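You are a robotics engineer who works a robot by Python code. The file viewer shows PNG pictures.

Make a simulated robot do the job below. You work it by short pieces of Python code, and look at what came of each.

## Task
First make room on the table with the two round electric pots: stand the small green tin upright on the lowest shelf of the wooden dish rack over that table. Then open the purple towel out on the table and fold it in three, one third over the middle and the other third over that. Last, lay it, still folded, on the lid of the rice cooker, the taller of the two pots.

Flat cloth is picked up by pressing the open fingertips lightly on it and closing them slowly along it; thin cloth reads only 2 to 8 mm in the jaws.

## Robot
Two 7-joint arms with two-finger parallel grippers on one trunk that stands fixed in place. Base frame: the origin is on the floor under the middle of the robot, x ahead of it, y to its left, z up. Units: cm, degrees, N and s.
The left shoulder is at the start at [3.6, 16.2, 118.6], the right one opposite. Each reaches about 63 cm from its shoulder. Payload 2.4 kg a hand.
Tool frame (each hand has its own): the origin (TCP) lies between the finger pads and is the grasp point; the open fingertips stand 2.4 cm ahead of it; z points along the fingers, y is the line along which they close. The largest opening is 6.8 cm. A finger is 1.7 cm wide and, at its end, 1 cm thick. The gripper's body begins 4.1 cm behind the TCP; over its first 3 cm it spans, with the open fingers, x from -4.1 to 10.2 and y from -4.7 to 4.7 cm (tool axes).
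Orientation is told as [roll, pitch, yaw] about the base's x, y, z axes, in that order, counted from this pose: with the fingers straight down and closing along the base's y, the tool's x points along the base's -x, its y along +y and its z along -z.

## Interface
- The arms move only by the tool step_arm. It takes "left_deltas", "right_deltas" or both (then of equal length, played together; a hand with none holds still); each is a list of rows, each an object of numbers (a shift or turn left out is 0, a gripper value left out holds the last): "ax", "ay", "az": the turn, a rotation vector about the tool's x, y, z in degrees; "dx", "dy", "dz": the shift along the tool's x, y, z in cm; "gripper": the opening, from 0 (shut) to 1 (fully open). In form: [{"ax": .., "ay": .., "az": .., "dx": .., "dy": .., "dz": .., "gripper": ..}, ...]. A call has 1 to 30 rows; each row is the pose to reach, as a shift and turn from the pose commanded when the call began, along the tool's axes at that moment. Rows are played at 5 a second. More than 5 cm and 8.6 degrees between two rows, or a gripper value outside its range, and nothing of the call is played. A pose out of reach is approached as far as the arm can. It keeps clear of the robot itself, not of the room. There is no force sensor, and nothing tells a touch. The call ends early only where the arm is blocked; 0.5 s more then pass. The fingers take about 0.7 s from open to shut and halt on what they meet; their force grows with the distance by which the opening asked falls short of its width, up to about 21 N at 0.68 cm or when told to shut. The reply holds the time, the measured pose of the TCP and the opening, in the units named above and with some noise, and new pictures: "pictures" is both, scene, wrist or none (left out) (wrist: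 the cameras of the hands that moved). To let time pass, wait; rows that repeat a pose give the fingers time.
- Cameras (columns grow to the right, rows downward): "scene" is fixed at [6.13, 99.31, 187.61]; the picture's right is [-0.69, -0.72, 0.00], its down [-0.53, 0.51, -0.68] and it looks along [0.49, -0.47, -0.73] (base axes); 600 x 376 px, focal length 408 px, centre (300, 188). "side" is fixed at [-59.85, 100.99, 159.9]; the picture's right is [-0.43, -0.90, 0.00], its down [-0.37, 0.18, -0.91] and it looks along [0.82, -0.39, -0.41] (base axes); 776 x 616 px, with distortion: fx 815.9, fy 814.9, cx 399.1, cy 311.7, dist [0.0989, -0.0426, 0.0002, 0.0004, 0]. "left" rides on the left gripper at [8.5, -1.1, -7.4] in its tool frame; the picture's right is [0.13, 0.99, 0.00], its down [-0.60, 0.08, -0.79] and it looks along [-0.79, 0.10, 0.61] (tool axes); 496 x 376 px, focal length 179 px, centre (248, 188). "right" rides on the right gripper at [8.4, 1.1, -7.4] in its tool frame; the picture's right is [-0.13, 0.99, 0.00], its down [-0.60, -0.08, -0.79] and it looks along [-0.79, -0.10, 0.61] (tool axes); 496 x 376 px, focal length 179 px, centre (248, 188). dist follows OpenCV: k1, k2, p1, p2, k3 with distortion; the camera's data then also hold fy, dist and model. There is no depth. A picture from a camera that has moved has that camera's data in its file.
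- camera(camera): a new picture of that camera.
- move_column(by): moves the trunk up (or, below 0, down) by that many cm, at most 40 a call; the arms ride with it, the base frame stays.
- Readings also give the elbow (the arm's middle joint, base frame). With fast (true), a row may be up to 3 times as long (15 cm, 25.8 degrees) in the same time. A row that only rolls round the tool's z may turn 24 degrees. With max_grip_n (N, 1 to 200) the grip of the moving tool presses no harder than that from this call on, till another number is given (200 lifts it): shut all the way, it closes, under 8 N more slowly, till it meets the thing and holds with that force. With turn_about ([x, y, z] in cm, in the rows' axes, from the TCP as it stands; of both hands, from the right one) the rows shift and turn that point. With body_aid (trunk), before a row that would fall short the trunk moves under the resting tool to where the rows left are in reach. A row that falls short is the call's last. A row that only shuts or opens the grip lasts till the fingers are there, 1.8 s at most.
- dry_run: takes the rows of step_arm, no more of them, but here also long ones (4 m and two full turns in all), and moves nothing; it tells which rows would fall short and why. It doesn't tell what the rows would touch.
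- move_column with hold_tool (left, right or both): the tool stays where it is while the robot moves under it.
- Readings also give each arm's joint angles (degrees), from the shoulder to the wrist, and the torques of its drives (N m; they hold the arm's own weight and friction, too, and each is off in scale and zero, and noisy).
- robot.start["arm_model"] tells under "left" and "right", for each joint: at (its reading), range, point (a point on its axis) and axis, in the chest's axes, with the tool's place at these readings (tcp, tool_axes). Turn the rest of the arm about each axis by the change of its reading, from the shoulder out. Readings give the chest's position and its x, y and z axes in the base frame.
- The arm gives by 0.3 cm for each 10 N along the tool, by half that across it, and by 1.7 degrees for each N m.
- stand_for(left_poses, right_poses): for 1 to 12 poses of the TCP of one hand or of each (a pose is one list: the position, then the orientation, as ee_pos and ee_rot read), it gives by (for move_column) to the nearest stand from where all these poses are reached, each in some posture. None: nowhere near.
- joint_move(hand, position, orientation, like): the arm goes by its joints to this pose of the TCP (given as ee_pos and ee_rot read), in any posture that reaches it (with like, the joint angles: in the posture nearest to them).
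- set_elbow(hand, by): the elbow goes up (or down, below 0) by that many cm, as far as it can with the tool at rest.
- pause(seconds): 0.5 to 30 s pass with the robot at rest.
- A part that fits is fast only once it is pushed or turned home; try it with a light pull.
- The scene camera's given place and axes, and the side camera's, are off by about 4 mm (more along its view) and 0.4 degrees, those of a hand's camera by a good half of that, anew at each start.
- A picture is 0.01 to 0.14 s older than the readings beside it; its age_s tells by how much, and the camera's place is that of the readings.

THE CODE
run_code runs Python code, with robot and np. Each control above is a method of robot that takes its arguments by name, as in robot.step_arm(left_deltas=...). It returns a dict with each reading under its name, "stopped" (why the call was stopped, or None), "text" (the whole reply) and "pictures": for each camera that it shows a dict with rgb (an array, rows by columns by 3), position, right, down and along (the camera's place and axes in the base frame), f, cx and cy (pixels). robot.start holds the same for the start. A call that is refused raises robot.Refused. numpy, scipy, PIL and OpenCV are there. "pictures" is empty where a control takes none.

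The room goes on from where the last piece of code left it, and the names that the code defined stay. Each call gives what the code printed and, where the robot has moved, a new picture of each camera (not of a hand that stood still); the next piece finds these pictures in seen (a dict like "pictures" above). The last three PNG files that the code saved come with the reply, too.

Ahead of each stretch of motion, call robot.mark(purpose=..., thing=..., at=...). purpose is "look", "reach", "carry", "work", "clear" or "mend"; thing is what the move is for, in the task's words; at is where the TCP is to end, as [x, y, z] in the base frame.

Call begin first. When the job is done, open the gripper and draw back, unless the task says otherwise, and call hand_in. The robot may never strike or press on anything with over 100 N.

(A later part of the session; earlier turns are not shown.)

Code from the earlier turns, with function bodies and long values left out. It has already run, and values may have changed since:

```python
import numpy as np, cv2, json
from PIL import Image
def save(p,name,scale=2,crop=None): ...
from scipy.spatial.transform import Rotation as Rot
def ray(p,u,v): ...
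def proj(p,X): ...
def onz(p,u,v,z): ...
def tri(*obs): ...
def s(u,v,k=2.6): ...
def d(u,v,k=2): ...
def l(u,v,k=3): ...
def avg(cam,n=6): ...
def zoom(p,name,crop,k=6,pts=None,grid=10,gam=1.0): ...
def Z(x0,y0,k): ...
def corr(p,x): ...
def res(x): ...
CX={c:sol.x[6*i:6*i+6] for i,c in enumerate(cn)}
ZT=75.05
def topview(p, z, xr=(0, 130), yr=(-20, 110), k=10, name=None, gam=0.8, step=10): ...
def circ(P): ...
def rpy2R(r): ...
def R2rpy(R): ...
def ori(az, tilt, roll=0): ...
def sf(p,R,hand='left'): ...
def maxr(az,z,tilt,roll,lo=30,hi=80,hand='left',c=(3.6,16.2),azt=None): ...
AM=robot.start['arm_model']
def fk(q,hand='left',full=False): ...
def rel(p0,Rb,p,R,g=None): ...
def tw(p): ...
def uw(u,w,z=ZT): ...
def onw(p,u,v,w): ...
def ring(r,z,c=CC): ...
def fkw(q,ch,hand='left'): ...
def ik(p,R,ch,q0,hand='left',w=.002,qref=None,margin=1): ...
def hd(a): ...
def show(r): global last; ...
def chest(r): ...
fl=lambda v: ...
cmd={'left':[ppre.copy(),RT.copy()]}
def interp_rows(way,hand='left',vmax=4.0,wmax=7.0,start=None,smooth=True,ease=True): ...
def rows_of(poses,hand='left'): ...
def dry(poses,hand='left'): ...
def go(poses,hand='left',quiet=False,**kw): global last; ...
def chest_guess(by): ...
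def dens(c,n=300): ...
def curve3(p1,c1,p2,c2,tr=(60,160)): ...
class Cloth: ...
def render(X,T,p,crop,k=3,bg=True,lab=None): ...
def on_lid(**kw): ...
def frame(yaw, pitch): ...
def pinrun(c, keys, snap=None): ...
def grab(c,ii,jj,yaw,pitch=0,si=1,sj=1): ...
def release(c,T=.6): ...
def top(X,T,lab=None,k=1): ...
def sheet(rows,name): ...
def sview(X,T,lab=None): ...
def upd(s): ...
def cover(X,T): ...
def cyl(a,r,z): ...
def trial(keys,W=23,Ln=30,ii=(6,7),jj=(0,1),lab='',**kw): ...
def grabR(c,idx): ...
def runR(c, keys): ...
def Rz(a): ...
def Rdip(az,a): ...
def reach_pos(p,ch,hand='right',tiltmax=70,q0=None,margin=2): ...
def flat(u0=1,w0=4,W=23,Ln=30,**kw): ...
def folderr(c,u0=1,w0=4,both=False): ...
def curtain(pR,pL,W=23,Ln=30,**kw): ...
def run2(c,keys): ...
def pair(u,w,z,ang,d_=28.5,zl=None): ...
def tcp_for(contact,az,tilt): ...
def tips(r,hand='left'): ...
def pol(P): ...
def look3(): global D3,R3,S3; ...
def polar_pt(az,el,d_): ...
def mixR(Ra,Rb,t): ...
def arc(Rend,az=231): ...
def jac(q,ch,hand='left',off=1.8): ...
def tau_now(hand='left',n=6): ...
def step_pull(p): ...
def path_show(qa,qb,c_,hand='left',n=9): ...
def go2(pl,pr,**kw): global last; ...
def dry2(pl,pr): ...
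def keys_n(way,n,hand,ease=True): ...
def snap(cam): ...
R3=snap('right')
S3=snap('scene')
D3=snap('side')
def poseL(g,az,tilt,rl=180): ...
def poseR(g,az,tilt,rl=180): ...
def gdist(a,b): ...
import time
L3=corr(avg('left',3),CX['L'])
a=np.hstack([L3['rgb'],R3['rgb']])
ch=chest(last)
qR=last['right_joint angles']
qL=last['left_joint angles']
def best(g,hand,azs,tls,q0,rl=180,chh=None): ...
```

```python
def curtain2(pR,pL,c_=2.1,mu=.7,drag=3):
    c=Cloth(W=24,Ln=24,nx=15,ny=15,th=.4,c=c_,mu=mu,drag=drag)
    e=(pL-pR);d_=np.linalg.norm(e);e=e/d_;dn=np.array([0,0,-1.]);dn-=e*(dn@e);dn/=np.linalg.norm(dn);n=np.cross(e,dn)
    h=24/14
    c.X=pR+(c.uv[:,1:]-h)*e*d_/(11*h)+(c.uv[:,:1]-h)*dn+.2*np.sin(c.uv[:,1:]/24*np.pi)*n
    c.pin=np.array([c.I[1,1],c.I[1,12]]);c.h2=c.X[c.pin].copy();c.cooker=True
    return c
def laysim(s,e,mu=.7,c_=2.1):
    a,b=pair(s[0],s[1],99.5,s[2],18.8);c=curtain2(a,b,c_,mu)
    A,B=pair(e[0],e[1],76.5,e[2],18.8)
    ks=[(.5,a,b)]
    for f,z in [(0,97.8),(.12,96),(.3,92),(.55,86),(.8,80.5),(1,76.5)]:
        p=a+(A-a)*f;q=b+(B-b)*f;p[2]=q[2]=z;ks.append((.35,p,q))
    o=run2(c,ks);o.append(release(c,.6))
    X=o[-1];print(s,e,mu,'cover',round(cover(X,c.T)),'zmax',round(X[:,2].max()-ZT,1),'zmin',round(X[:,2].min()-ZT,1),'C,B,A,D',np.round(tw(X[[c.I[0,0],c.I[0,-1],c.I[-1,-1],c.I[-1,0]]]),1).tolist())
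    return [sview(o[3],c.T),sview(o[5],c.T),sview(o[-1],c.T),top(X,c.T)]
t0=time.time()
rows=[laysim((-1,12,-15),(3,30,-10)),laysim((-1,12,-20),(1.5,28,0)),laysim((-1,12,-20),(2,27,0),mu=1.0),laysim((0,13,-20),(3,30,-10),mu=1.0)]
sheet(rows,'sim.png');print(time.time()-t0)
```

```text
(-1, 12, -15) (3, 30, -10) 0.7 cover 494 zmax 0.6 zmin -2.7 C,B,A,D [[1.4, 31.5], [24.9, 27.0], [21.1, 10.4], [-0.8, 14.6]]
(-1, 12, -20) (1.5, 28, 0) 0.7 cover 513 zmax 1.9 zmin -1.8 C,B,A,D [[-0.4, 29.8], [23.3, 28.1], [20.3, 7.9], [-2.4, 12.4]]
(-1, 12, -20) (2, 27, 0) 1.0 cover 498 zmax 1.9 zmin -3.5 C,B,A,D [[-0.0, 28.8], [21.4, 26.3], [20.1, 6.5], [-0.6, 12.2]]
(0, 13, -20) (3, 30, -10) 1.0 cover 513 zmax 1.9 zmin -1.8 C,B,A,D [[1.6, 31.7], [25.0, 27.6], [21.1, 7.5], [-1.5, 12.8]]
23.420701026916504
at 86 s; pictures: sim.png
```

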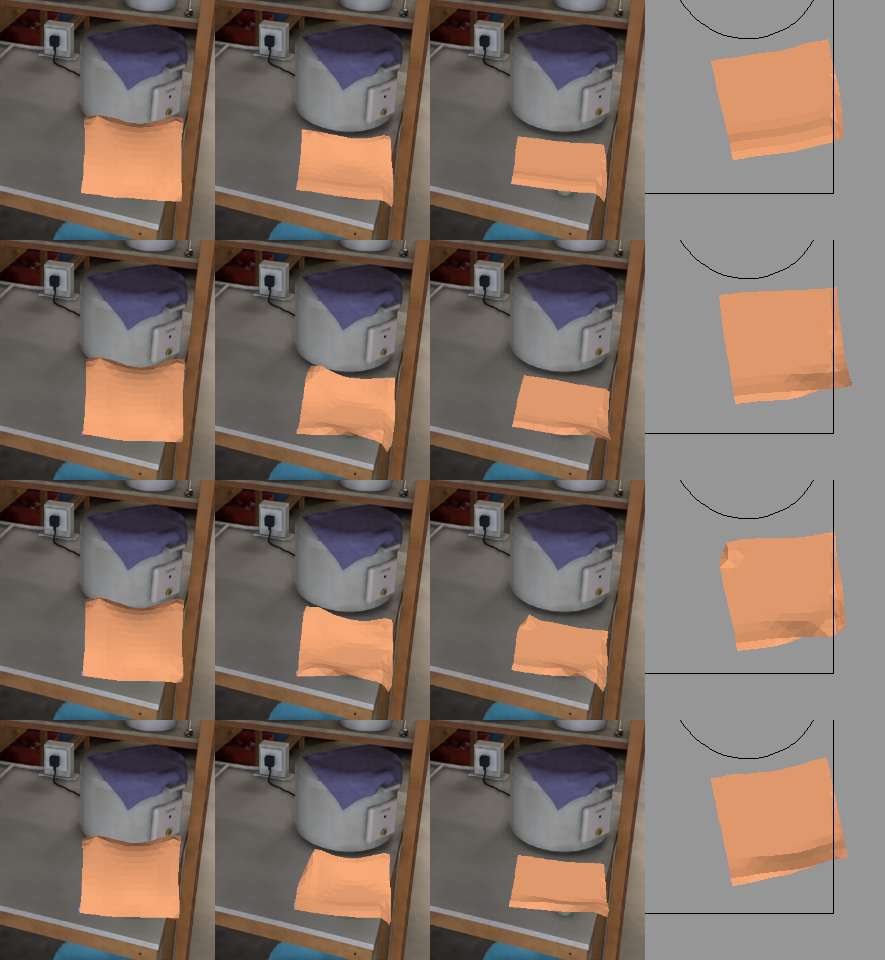

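```python
import matplotlib; matplotlib.use('Agg'); import matplotlib.pyplot as plt
def laysim(s,e,prof,mu=.7,c_=2.1,ax=None,dtk=.35,drag=3):
    a,b=pair(s[0],s[1],101,s[2],18.8);c=curtain2(a,b,c_,mu,drag=12)
    run2(c,[(.6,a,b)]);c.drag=drag;zl=c.X[:,2].min();z0=101-(zl-ZT-.2)
    A,B=pair(e[0],e[1],76.5,e[2],18.8);ks=[]
    for f,dz in prof:
        p=a+(A-a)*f;q=b+(B-b)*f;p[2]=q[2]=max(z0+dz,76.5);ks.append((dtk,p,q))
    o=run2(c,ks);o.append(release(c,.6))
    X=o[-1];print(s,e,mu,'z0',round(z0,1),'cover',round(cover(X,c.T)),'zmax',round(X[:,2].max()-ZT,1),'zmin',round(X[:,2].min()-ZT,1),'C,B,A,D',np.round(tw(X[[c.I[0,0],c.I[0,-1],c.I[-1,-1],c.I[-1,0]]]),1).tolist())
    if ax is not None:
        for k,j in enumerate((2,7,13)):
            for Y in o: ax[k].plot(tw(Y[c.I[:,j]])[:,1],Y[c.I[:,j],2],'.-',lw=.7,ms=2)
            ax[k].set_aspect('equal');ax[k].set_xlim(0,35)
    return [sview(o[3],c.T),sview(o[-3],c.T),sview(o[-1],c.T),top(X,c.T)]
P1=[(0,.5),(.15,-.5),(.32,-2.5),(.5,-6),(.68,-11),(.85,-17),(1,-25)]
P2=[(0,1.5),(.1,0),(.25,-1.5),(.45,-5),(.65,-10),(.85,-17),(1,-25)]
fig,ax=plt.subplots(3,3,figsize=(15,10))
rows=[laysim((-1,12,-15),(3,30,-10),P1,ax=ax[0]),laysim((-1,12,-20),(2,28,0),P1,ax=ax[1]),laysim((-1,12,-20),(3,30,-10),P2,mu=1.0,ax=ax[2])]
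sheet(rows,'sim.png');plt.tight_layout();plt.savefig('pl.png',dpi=70);plt.close()
```

```text
Traceback (most recent call last):
  File "code80", line 1, in <module>
    import matplotlib; matplotlib.use('Agg'); import matplotlib.pyplot as plt
    ^^^^^^^^^^^^^^^^^
ModuleNotFoundError: No module named 'matplotlib'
at 86 s; pictures: none, as the robot has not moved
```

```python
def prof_img(curves,xr=(0,36),zr=(73,103),k=8):
    im=np.full((int((zr[1]-zr[0])*k),int((xr[1]-xr[0])*k),3),255,np.uint8)
    cv2.line(im,(0,int((zr[1]-ZT)*k)),(im.shape[1],int((zr[1]-ZT)*k)),(0,0,0),1)
    for x in range(int(xr[0]),int(xr[1]),5): cv2.line(im,(int((x-xr[0])*k),0),(int((x-xr[0])*k),im.shape[0]),(225,225,225),1)
    for i,(x,z) in enumerate(curves):
        col=tuple(int(v) for v in cv2.applyColorMap(np.uint8([[255*i//max(1,len(curves)-1)]]),cv2.COLORMAP_JET)[0,0]*.8)
        cv2.polylines(im,[np.c_[(x-xr[0])*k,(zr[1]-z)*k].astype(np.int32)],False,col,1,cv2.LINE_AA)
    return im
def laysim(s,e,prof,mu=.7,c_=2.1,dtk=.35,drag=3):
    a,b=pair(s[0],s[1],101,s[2],18.8);c=curtain2(a,b,c_,mu,drag=12)
    run2(c,[(.6,a,b)]);c.drag=drag;zl=c.X[:,2].min();z0=101-(zl-ZT-.2)
    A,B=pair(e[0],e[1],76.5,e[2],18.8);ks=[]
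    for f,dz in prof:
        p=a+(A-a)*f;q=b+(B-b)*f;p[2]=q[2]=max(z0+dz,76.5);ks.append((dtk,p,q))
    o=run2(c,ks);o.append(release(c,.6))
    X=o[-1];print(s,e,mu,'z0',round(z0,1),'cover',round(cover(X,c.T)),'zmax',round(X[:,2].max()-ZT,1),'zmin',round(X[:,2].min()-ZT,1),'C,B,A,D',np.round(tw(X[[c.I[0,0],c.I[0,-1],c.I[-1,-1],c.I[-1,0]]]),1).tolist())
    return [prof_img([(tw(Y[c.I[:,j]])[:,1],Y[c.I[:,j],2]) for Y in o]) for j in (2,7,13)]+[sview(o[-1],c.T),top(X,c.T)]
P1=[(0,.5),(.15,-.5),(.32,-2.5),(.5,-6),(.68,-11),(.85,-17),(1,-25)]
P2=[(0,1.5),(.1,0),(.25,-1.5),(.45,-5),(.65,-10),(.85,-17),(1,-25)]
rows=[laysim((-1,12,-15),(3,30,-10),P1),laysim((-1,12,-20),(2,28,0),P1),laysim((-1,12,-20),(3,30,-10),P2,mu=1.0)]
sheet(rows,'sim.png')
```

```text
(-1, 12, -15) (3, 30, -10) 0.7 z0 99.6 cover 496 zmax 0.6 zmin -2.4 C,B,A,D [[1.1, 30.5], [24.6, 25.7], [20.8, 8.9], [-1.5, 13.9]]
(-1, 12, -20) (2, 28, 0) 0.7 z0 99.6 cover 478 zmax 1.9 zmin -2.6 C,B,A,D [[0.4, 26.5], [24.0, 24.7], [20.3, 7.9], [-1.6, 13.2]]
(-1, 12, -20) (3, 30, -10) 1.0 z0 99.6 cover 496 zmax 0.6 zmin -2.2 C,B,A,D [[1.4, 30.7], [24.6, 24.7], [20.4, 8.0], [-1.6, 14.1]]
at 86 s; pictures: sim.png
```

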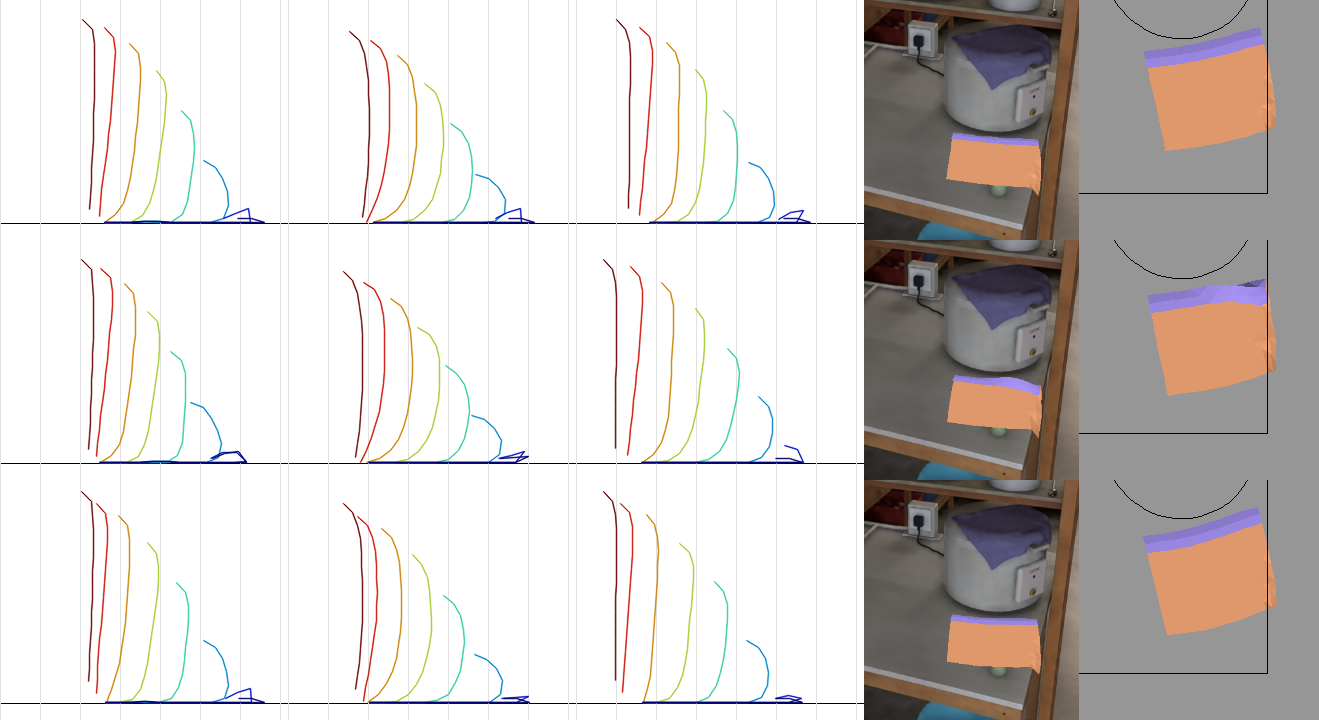

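```python
gR,gL=pair(0,21,101.5,-15,19.2)
pl=keys_n([poseL(gL,-30,68)+(0,3)],14,'left');pr=keys_n([poseR(gR,80,72)+(0,3)],14,'right')
print(dry2(pl,pr));print([round(gdist(a,b),1) for a,b in zip(pl,pr)])
print(np.round(pl[-1][0],1),np.round(pr[-1][0],1))
q=np.array(qL)
for a in pl[1::3]+[pl[-1]]:
    q,e,ea=ik(a[0],a[1],ch,q,'left');T,A,pts=fkw(q,ch,'left');print('L',np.round(q),round(e,2),np.round(a[0],1),np.round(pts[3],1),np.round(pts[5],1))
q=np.array(qR)
for a in pr[1::3]+[pr[-1]]:
    q,e,ea=ik(a[0],a[1],ch,q,'right');T,A,pts=fkw(q,ch,'right');print('R',np.round(q),round(e,2),np.round(a[0],1),np.round(pts[3],1),np.round(pts[5],1))
```

```text
every row is in reach
[np.float64(19.5), np.float64(18.9), np.float64(18.4), np.float64(17.4), np.float64(16.6), np.float64(15.8), np.float64(15.3), np.float64(15.4), np.float64(16.0), np.float64(16.9), np.float64(17.7), np.float64(18.2), np.float64(18.7), np.float64(19.2)]
[ 35.1  45.6 102.2] [ 26.7  26.7 102. ]
L [-44.  91.  72.  68. -28. 108. -74.] 0.0 [ 28.5  35.8 112.6] [  7.3  40.3 111.7] [ 25.4  50.7 119.4]
L [-45.  88.  71.  67. -31. 100. -75.] 0.0 [ 30.   38.  110.3] [  6.2  40.4 110.7] [ 24.1  52.  116.9]
L [-48.  83.  67.  68. -33.  85. -76.] 0.0 [ 32.3  41.4 106.7] [  4.7  40.4 109.3] [ 22.6  53.2 113.1]
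L [-49.  81.  62.  69. -33.  69. -76.] 0.0 [ 34.3  44.4 103.5] [  3.8  40.4 108.5] [ 21.8  53.4 109.7]
L [-50.  80.  60.  70. -32.  62. -76.] 0.0 [ 35.1  45.6 102.2] [  3.7  40.3 108.3] [ 21.8  53.3 108.4]
L [-50.  80.  60.  70. -32.  62. -76.] 0.0 [ 35.1  45.6 102.2] [  3.7  40.3 108.3] [ 21.8  53.3 108.4]
R [  78.   -7. -110.   95.  -29.  -48.  -72.] 0.0 [30.2 24.8 95. ] [ 26.5 -10.6 102.6] [22.3 10.2 96. ]
R [  84.   -8. -110.   98.  -22.  -44.  -74.] 0.0 [29.4 25.2 96.5] [ 27.2 -10.5 105. ] [22.6 10.2 98.3]
R [  96.   -8. -109.  101.   -9.  -37.  -75.] 0.0 [28.1 25.9 99.1] [ 27.8 -10.1 109.7] [ 23.2  10.4 102.5]
R [ 106.  -10. -109.  101.    1.  -29.  -75.] 0.0 [ 27.1  26.5 101.1] [ 27.4  -9.6 113.6] [ 23.7  10.9 105.7]
R [ 110.  -10. -109.  100.    4.  -25.  -74.] 0.0 [ 26.7  26.7 102. ] [ 27.1  -9.3 115.2] [ 24.   11.1 107.1]
R [ 110.  -10. -109.  100.    4.  -25.  -74.] 0.0 [ 26.7  26.7 102. ] [ 27.1  -9.3 115.2] [ 24.   11.1 107.1]
at 86 s; pictures: scene, side
```

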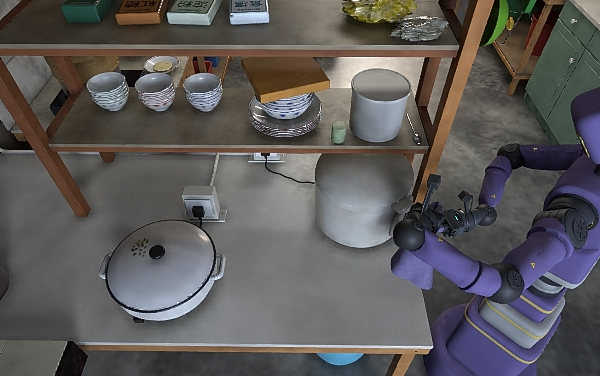

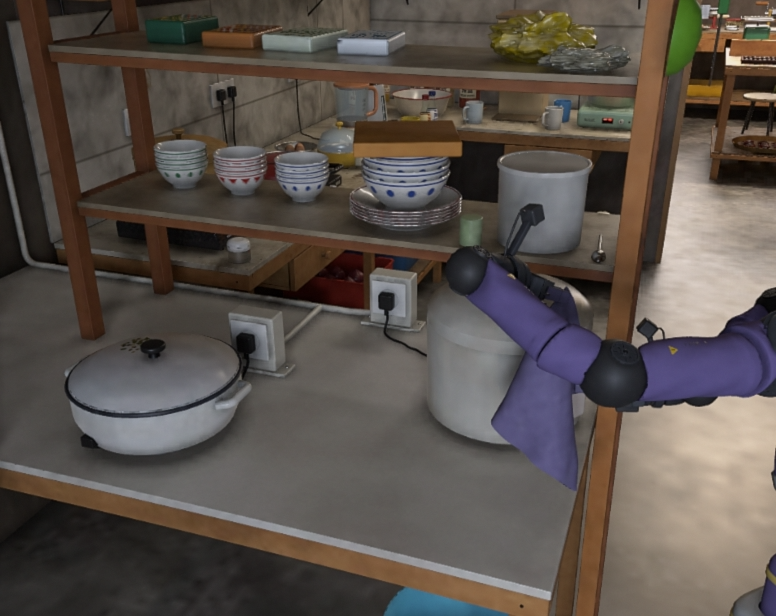

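```python
robot.mark(purpose='work',thing='purple towel: open it out between both hands',at=list(np.round(pl[-1][0],1)))
r=go2(pl,pr)
look3(); L3=corr(avg('left',3),CX['L'])
zoom(S3,'s.png',(290,140,520,360),k=5,gam=.8)
zoom(D3,'d.png',(350,220,700,580),k=3,gam=.8)
a=np.hstack([L3['rgb'],R3['rgb']]);Image.fromarray(cv2.resize(a,None,fx=1.6,fy=1.6,interpolation=cv2.INTER_CUBIC)).save('h.png')
```

```text
left t 89.2 pos [35.02, 45.46, 102.11] err [-0.08 -0.1  -0.06] 0.6 w 0.89 q [-46.7, 78.1, 58.9, 71.7, -35.4, 62.7, -73.9] tau [2.49, 6.64, 5.12, -2.68, 0.03, -2.65, -0.04] elbow [3.11, 40.22, 107.71]
right t 89.2 pos [26.49, 26.97, 102.0] err [-0.21  0.27  0.04] 0.1 w 0.34 q [109.0, -10.0, -107.3, 101.2, 6.6, -26.0, -77.8] tau [6.72, -0.02, 3.28, 0.87, -0.57, 0.62, -0.05] elbow [27.21, -9.63, 115.33]
at 91 s; pictures: scene, right, left, side, s.png, d.png, h.png
```

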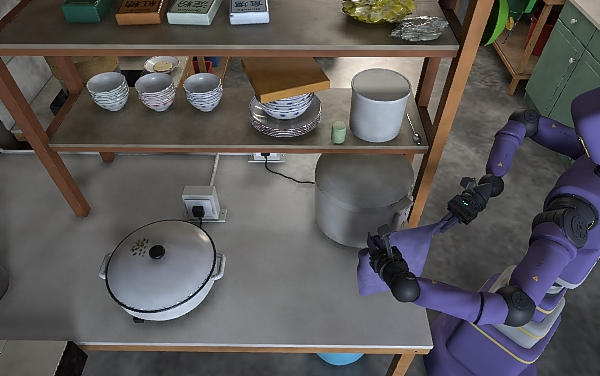

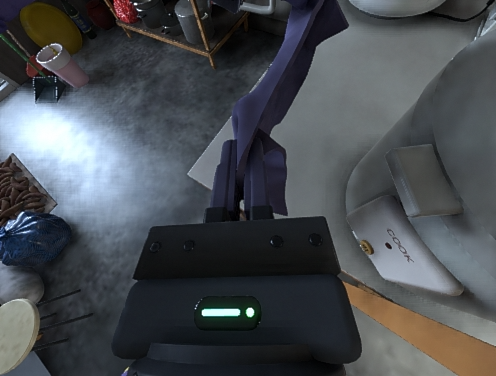

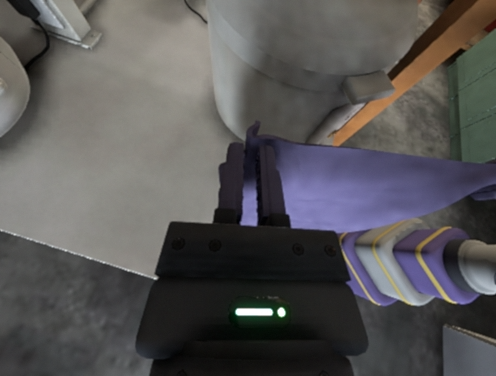

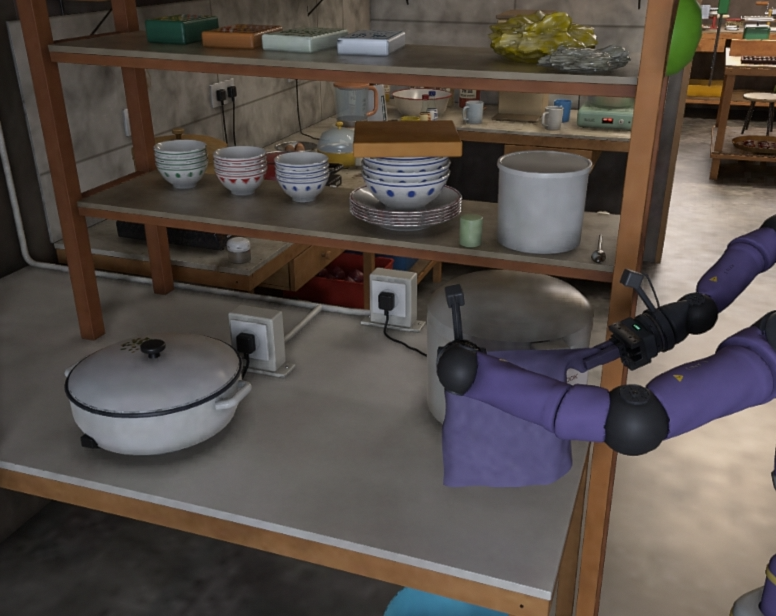

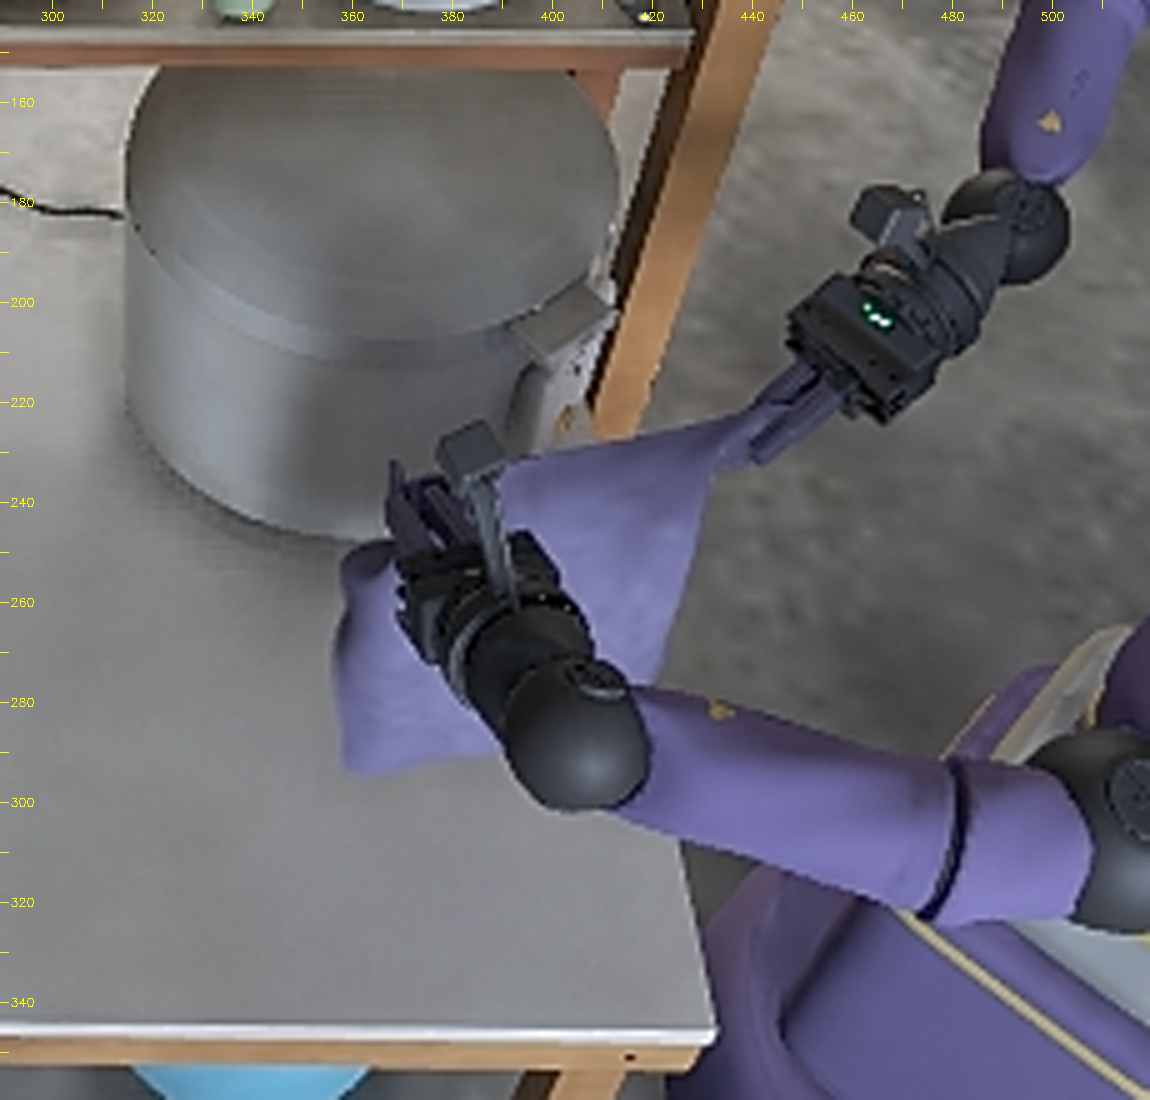

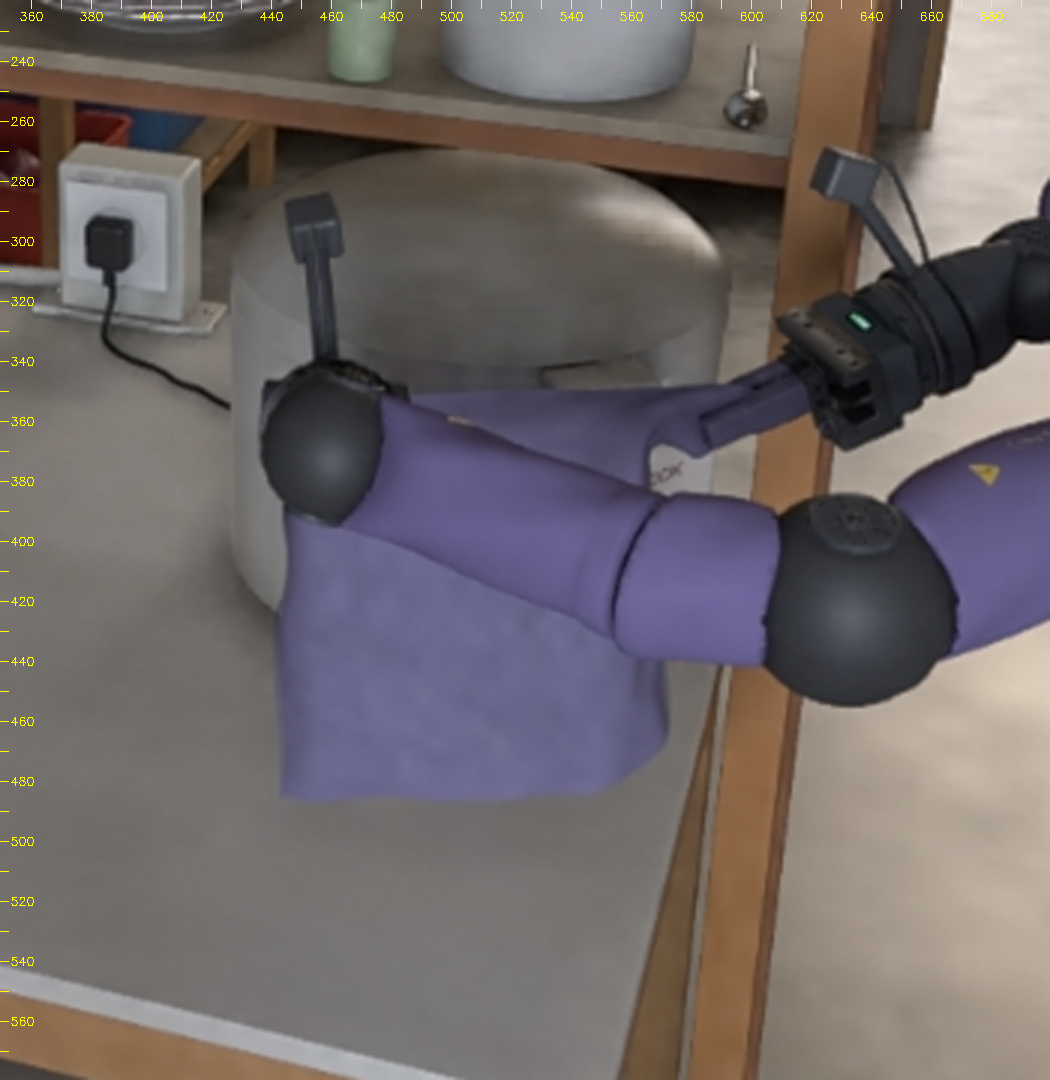

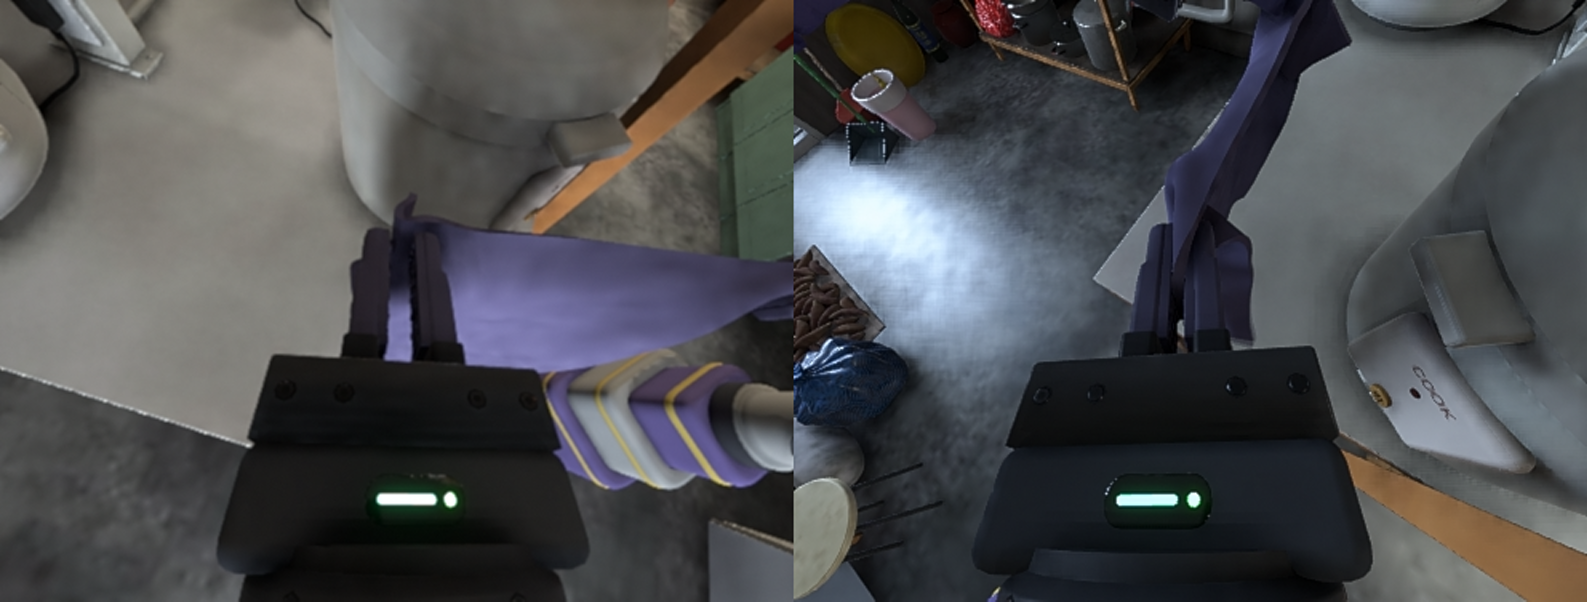

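```python
A_=tri((S3,358.8,294.3),(D3,443.5,485.3));print('A',A_)
D_=tri((R3,287,214),(D3,572.5,464));print('D',D_)
for n_,P in (('A',A_),('D',D_)):
    P=P[0] if isinstance(P,tuple) else P
    print(n_,np.round(tw(P),1),round(P[2],1))
zoom(R3,'r.png',(190,0,370,230),k=5,gam=.55)
zoom(L3,'l.png',(200,100,496,260),k=4,gam=.7)
print(robot.camera(camera='left')['left_gripper_width'])
```

```text
A (array([35.47, 47.72, 78.99]), [0.04, 0.04])
D (array([30.76, 27.03, 80.38]), [0.86, 0.86])
A [19.9 13.2] 79.0
D [ 1.9 24.5] 80.4
Traceback (most recent call last):
  File "code84", line 8, in <module>
    print(robot.camera(camera='left')['left_gripper_width'])
          ~~~~~~~~~~~~~~~~~~~~~~~~~~~^^^^^^^^^^^^^^^^^^^^^^
KeyError: 'left_gripper_width'
at 91 s; pictures: r.png, l.png
```

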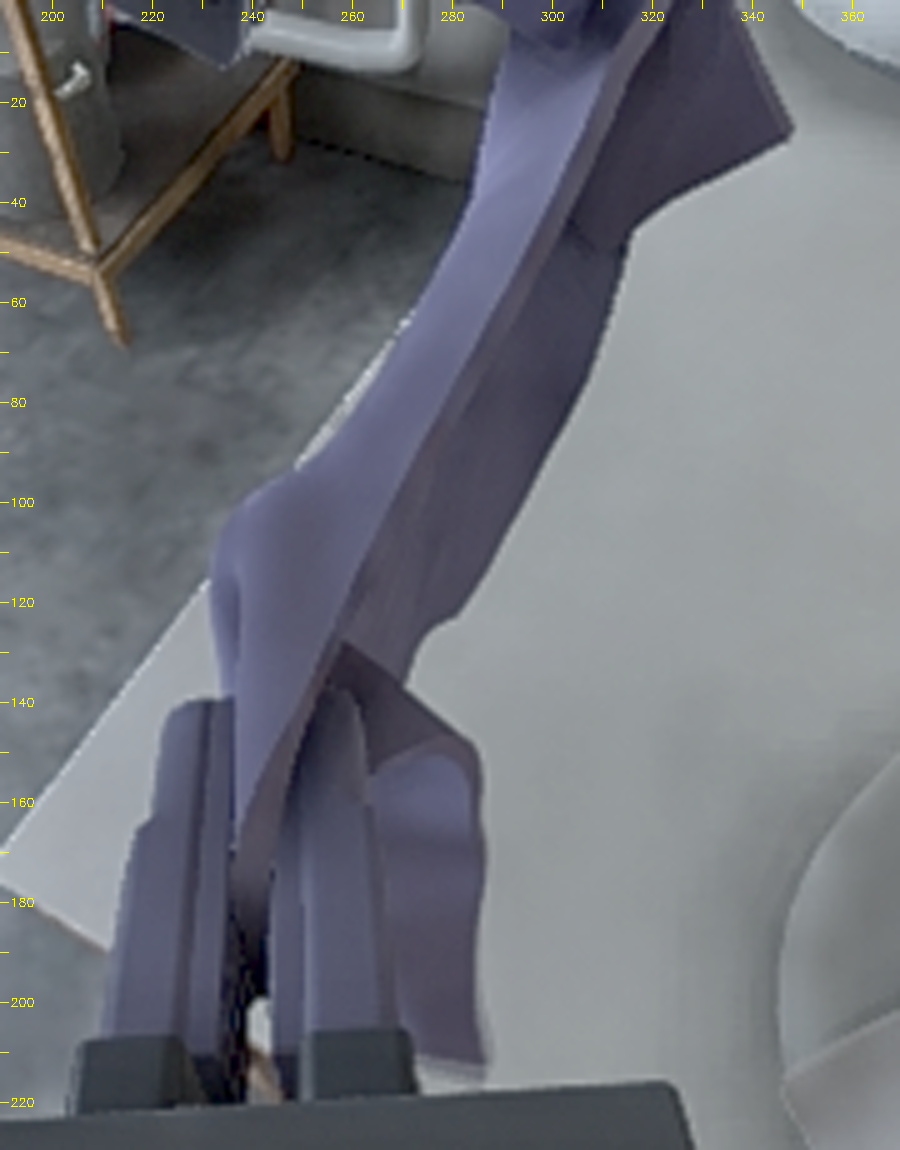

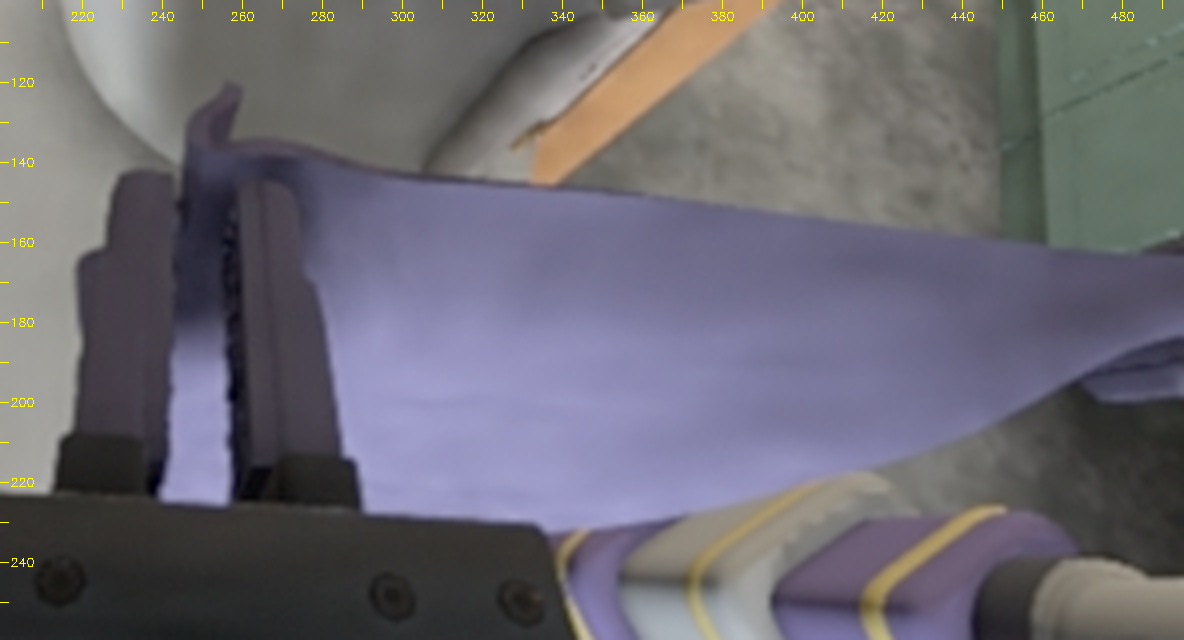

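```python
import copy
def clamp_model(c_=2.0,mu=.7,shear=.02):
    c=Cloth(W=24,Ln=24.5,nx=15,ny=15,th=.4,c=c_,mu=mu,drag=10,shear=shear);hx,hy=c.h;I=c.I
    pR,RR=cmd['right'];pL,RL=cmd['left']
    s40,c40=np.sin(np.radians(40)),np.cos(np.radians(40))
    k0=np.array([.3,0,-.3])
    locR=np.array([k0,k0+hy*np.array([s40,0,c40]),k0+hx*np.array([-s40,0,c40])])
    locL=np.array([[0,.3,2.6],[0,0,.9],[-hx,.3,2.6]])
    c.pin=np.array([I[0,0],I[0,1],I[1,0],I[1,12],I[1,13],I[2,12]]);c.loc=(locR,locL)
    a=pR+RR@k0;b=pL+RL@locL[0];e=b-a;e[2]=0;d_=np.linalg.norm(e);e/=d_
    c.X=a+c.uv[:,1:]*e*d_/(12*hy)+c.uv[:,:1]*np.array([0,0,-1.])+np.array([0,0,1.])*c.uv[:,1:]/12
    c.X+=.3*np.outer(np.exp(-c.uv[:,1]/3),hd(-60))
    X0=c.X[c.pin].copy();X1=pins(c,cmd['left'],cmd['right'])
    c.run(.6,lambda s_:X0+(X1-X0)*s_);c.run(1.0,lambda s_:X1)
    return c
def pins(c,L,R): return np.vstack([R[0]+c.loc[0]@R[1].T,L[0]+c.loc[1]@L[1].T])
def play(c,pl,pr,start,tau=.08,dtrow=.2,tail=.5,snapdt=.2):
    P=[pins(c,*start)]+[pins(c,a,b) for a,b in zip(pl,pr)];P=np.array(P)
    x1=P[0].copy();x2=P[0].copy();out=[];t=0;h=.012;nxt=snapdt
    while t<len(pl)*dtrow+tail:
        t+=h;f=min(t/dtrow,len(pl)-1e-6);i=int(f);tg=P[i]+(P[i+1]-P[i])*(f-i)
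        x1+=(tg-x1)*(1-np.exp(-h/tau));a=x2.copy();x2+=(x1-x2)*(1-np.exp(-h/tau));b=x2.copy()
        c.run(h,lambda s_:a+(b-a)*s_)
        if t>=nxt-1e-6: out.append(c.X.copy());nxt+=snapdt
    return out
def corners(c,X): return np.round(np.c_[tw(X[[c.I[0,0],c.I[0,-1],c.I[-1,-1],c.I[-1,0]]]),X[[c.I[0,0],c.I[0,-1],c.I[-1,-1],c.I[-1,0]],2]],1).tolist()
c0=clamp_model();print(corners(c0,c0.X))
print(cmd['left'][1]@[0,1,0],cmd['right'][1]@[0,1,0])
sheet([[render(c0.X,c0.T,D3,(400,280,660,540),2),top(c0.X,c0.T,k=2)[:520]]],'sim.png') if False else None
im=render(c0.X,c0.T,D3,(400,280,660,540),2);im2=top(c0.X,c0.T,k=2)
Image.fromarray(np.hstack([im[:480],im2[:480]])).save('sim.png')
```

```text
[[-1.3, 21.9, 102.3], [20.0, 14.5, 103.1], [20.7, 11.3, 79.5], [-1.8, 19.9, 78.5]]
[-0.5  -0.87  0.  ] [ 0.98 -0.17 -0.  ]
at 91 s; pictures: sim.png
```

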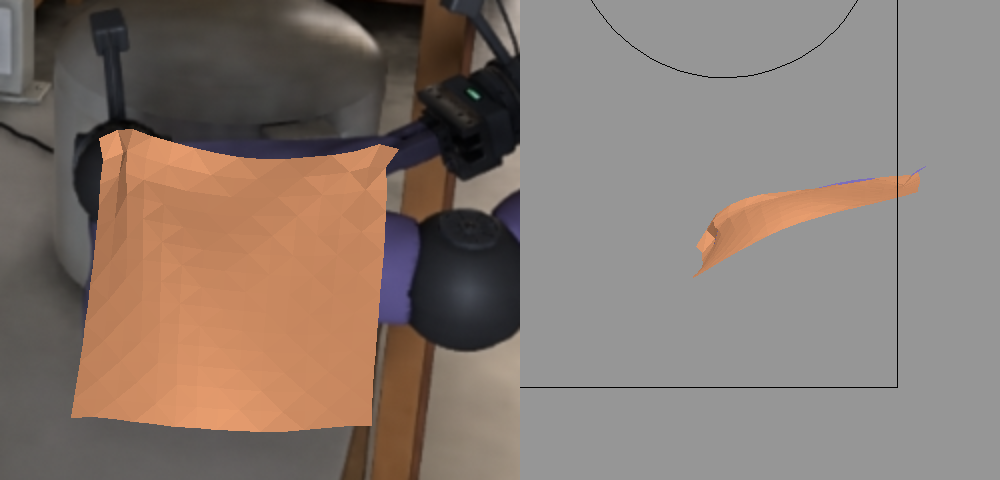

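```python
def clamp_model(c_=2.0,mu=.7,shear=.02,an=15,Ln=23.6):
    c=Cloth(W=24,Ln=Ln,nx=15,ny=15,th=.4,c=c_,mu=mu,drag=10,shear=shear);hx,hy=c.h;I=c.I
    pR,RR=cmd['right'];pL,RL=cmd['left']
    s_,k_=np.sin(np.radians(an)),np.cos(np.radians(an));e1=np.array([-s_,0,k_]);e2=np.array([k_,0,s_])
    k0=np.array([-.3,0,-.7])
    locR=np.array([k0,k0+hx*e1,k0+2*hx*e1,k0+hx*e1+hy*e2,k0+2*hx*e1+hy*e2])
    locL=np.array([[0,.3,2.6],[0,0,.95],[-hx,.3,2.6]])
    c.pin=np.array([I[0,0],I[1,0],I[2,0],I[1,1],I[2,1],I[1,12],I[1,13],I[2,12]]);c.loc=(locR,locL)
    a=pR+RR@k0;b=pL+RL@locL[0];e=b-a;e[2]=0;d_=np.linalg.norm(e);e/=d_
    c.X=a+c.uv[:,1:]*e*d_/(12*hy)+c.uv[:,:1]*np.array([0,0,-1.])+np.array([0,0,1.])*c.uv[:,1:]/12
    X0=c.X[c.pin].copy();X1=pins(c,cmd['left'],cmd['right'])
    c.run(.6,lambda s_:X0+(X1-X0)*s_);c.run(1.0,lambda s_:X1)
    return c
ims=[];mods=[]
for sh,an in ((.02,15),(.1,15),(.1,30),(.3,15)):
    c0=clamp_model(shear=sh,an=an);print(sh,an,corners(c0,c0.X));mods.append(c0)
    ims.append(np.vstack([render(c0.X,c0.T,D3,(400,280,660,540),1)[:260,:240],top(c0.X,c0.T,k=1)]))
Image.fromarray(np.hstack(ims)).save('sim.png')
```

```text
0.02 15 [[-1.8, 22.3, 101.9], [20.0, 14.7, 103.0], [19.9, 12.3, 79.3], [-2.3, 18.1, 80.5]]
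0.1 15 [[-1.8, 22.3, 101.9], [20.1, 14.6, 103.3], [19.3, 12.2, 79.2], [-3.0, 16.9, 81.0]]
0.1 30 [[-1.8, 22.3, 101.9], [20.0, 14.5, 103.3], [20.0, 11.9, 79.3], [-2.2, 18.0, 79.7]]
0.3 15 [[-1.8, 22.3, 101.9], [19.9, 14.5, 103.4], [19.4, 12.6, 79.3], [-3.3, 17.5, 81.3]]
at 91 s; pictures: sim.png
```

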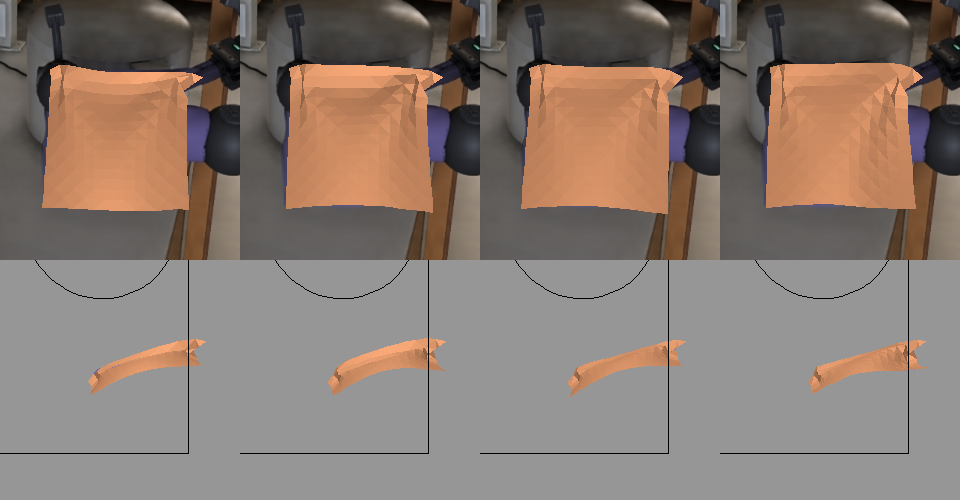

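```python
print(ori(80,72,240)[:,0],ori(80,72,120)[:,0])
def PP(u,w,z,ang,d,azR,tR,rR,azL,tL,zl=None):
    gR,gL=pair(u,w,z,ang,d,zl);return poseL(gL,azL,tL)+(0,),poseR(gR,azR,tR,rR)+(0,)
def between(a,b,n):
    from scipy.spatial.transform import Slerp
    s=Slerp([0,1],Rot.from_matrix([a[1],b[1]]));return [(a[0]+(b[0]-a[0])*t,s(t).as_matrix(),0) for t in np.linspace(0,1,n+1)[1:]]
st=(tuple(cmd['left']),tuple(cmd['right']))
a1=PP(0,22,101,-12,18.4,85,72,240,-33,60)
c1=copy.deepcopy(mods[1]);c1.drag=4
o=play(c1,between(st[0],a1[0],6),between(st[1],a1[1],6),st,tail=1.2);print(corners(c1,c1.X))
Image.fromarray(np.hstack([render(c1.X,c1.T,D3,(400,280,660,540),2)[:480],top(c1.X,c1.T,k=2)[:480]])).save('sim.png')
print(dry2(keys_n([a1[0]+(3,)],7,'left'),keys_n([a1[1]+(3,)],10,'right')))
```

```text
[0.88 0.   0.48] [-0.83  0.3   0.48]
[[-1.8, 23.2, 101.5], [19.7, 17.0, 102.9], [19.7, 13.7, 79.0], [-3.0, 18.8, 80.2]]
every row is in reach
at 91 s; pictures: scene, side, sim.png
```

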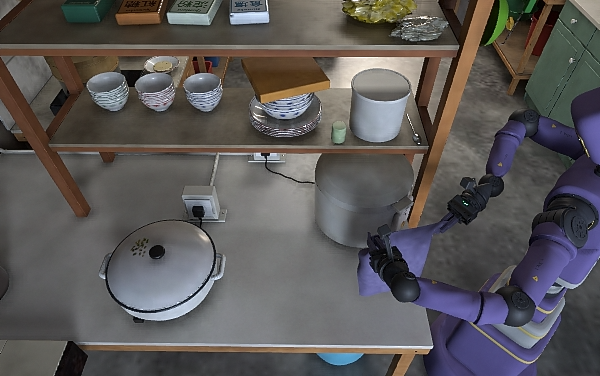

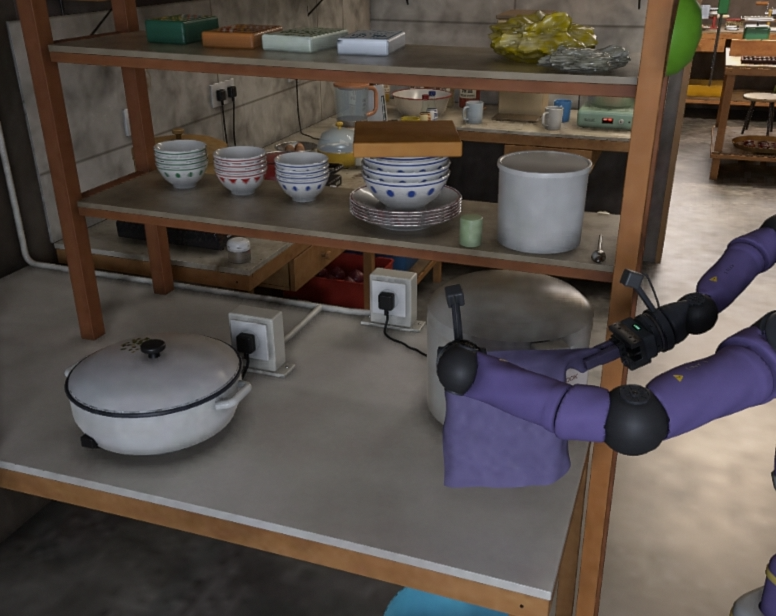

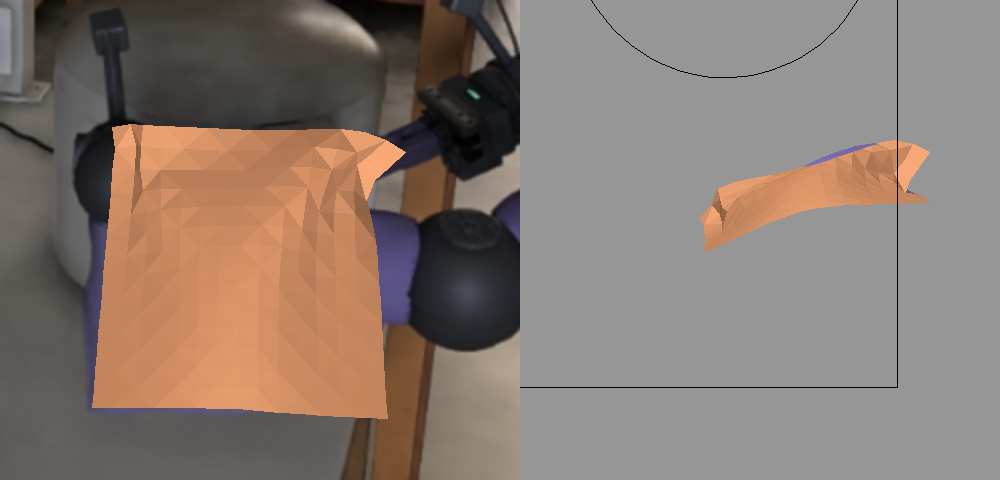

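```python
a1=PP(0,22,101,-12,18.4,85,70,245,-33,60)
pl=keys_n([a1[0]+(3,)],12,'left');pr=keys_n([a1[1]+(3,)],12,'right')
print(dry2(pl,pr))
robot.mark(purpose='work',thing='purple towel: turn the held corner level so that the side edge hangs straight',at=list(np.round(pr[-1][0],1)))
r=go2(pl,pr)
look3(); L3=corr(avg('left',3),CX['L'])
zoom(S3,'s.png',(290,140,520,360),k=5,gam=.8)
zoom(D3,'d.png',(350,220,700,580),k=3,gam=.8)
```

```text
every row is in reach
left t 94.1 pos [36.4, 43.58, 101.81] err [ 0.03 -0.09 -0.09] 0.3 w 0.62 q [-47.8, 82.3, 60.1, 74.1, -43.2, 63.2, -66.8] tau [2.33, 6.78, 5.15, -0.44, 0.43, -0.91, 0.02] elbow [4.36, 40.37, 108.66]
right t 94.1 pos [27.36, 26.02, 101.47] err [-0.17  0.03 -0.04] 0.4 w 0.33 q [97.6, -4.6, -98.6, 99.1, 33.2, -20.8, -53.5] tau [7.06, -0.71, 3.42, 0.33, -0.34, 0.42, 0.11] elbow [28.49, -11.47, 110.99]
at 96 s; pictures: scene, right, left, side, s.png, d.png
```

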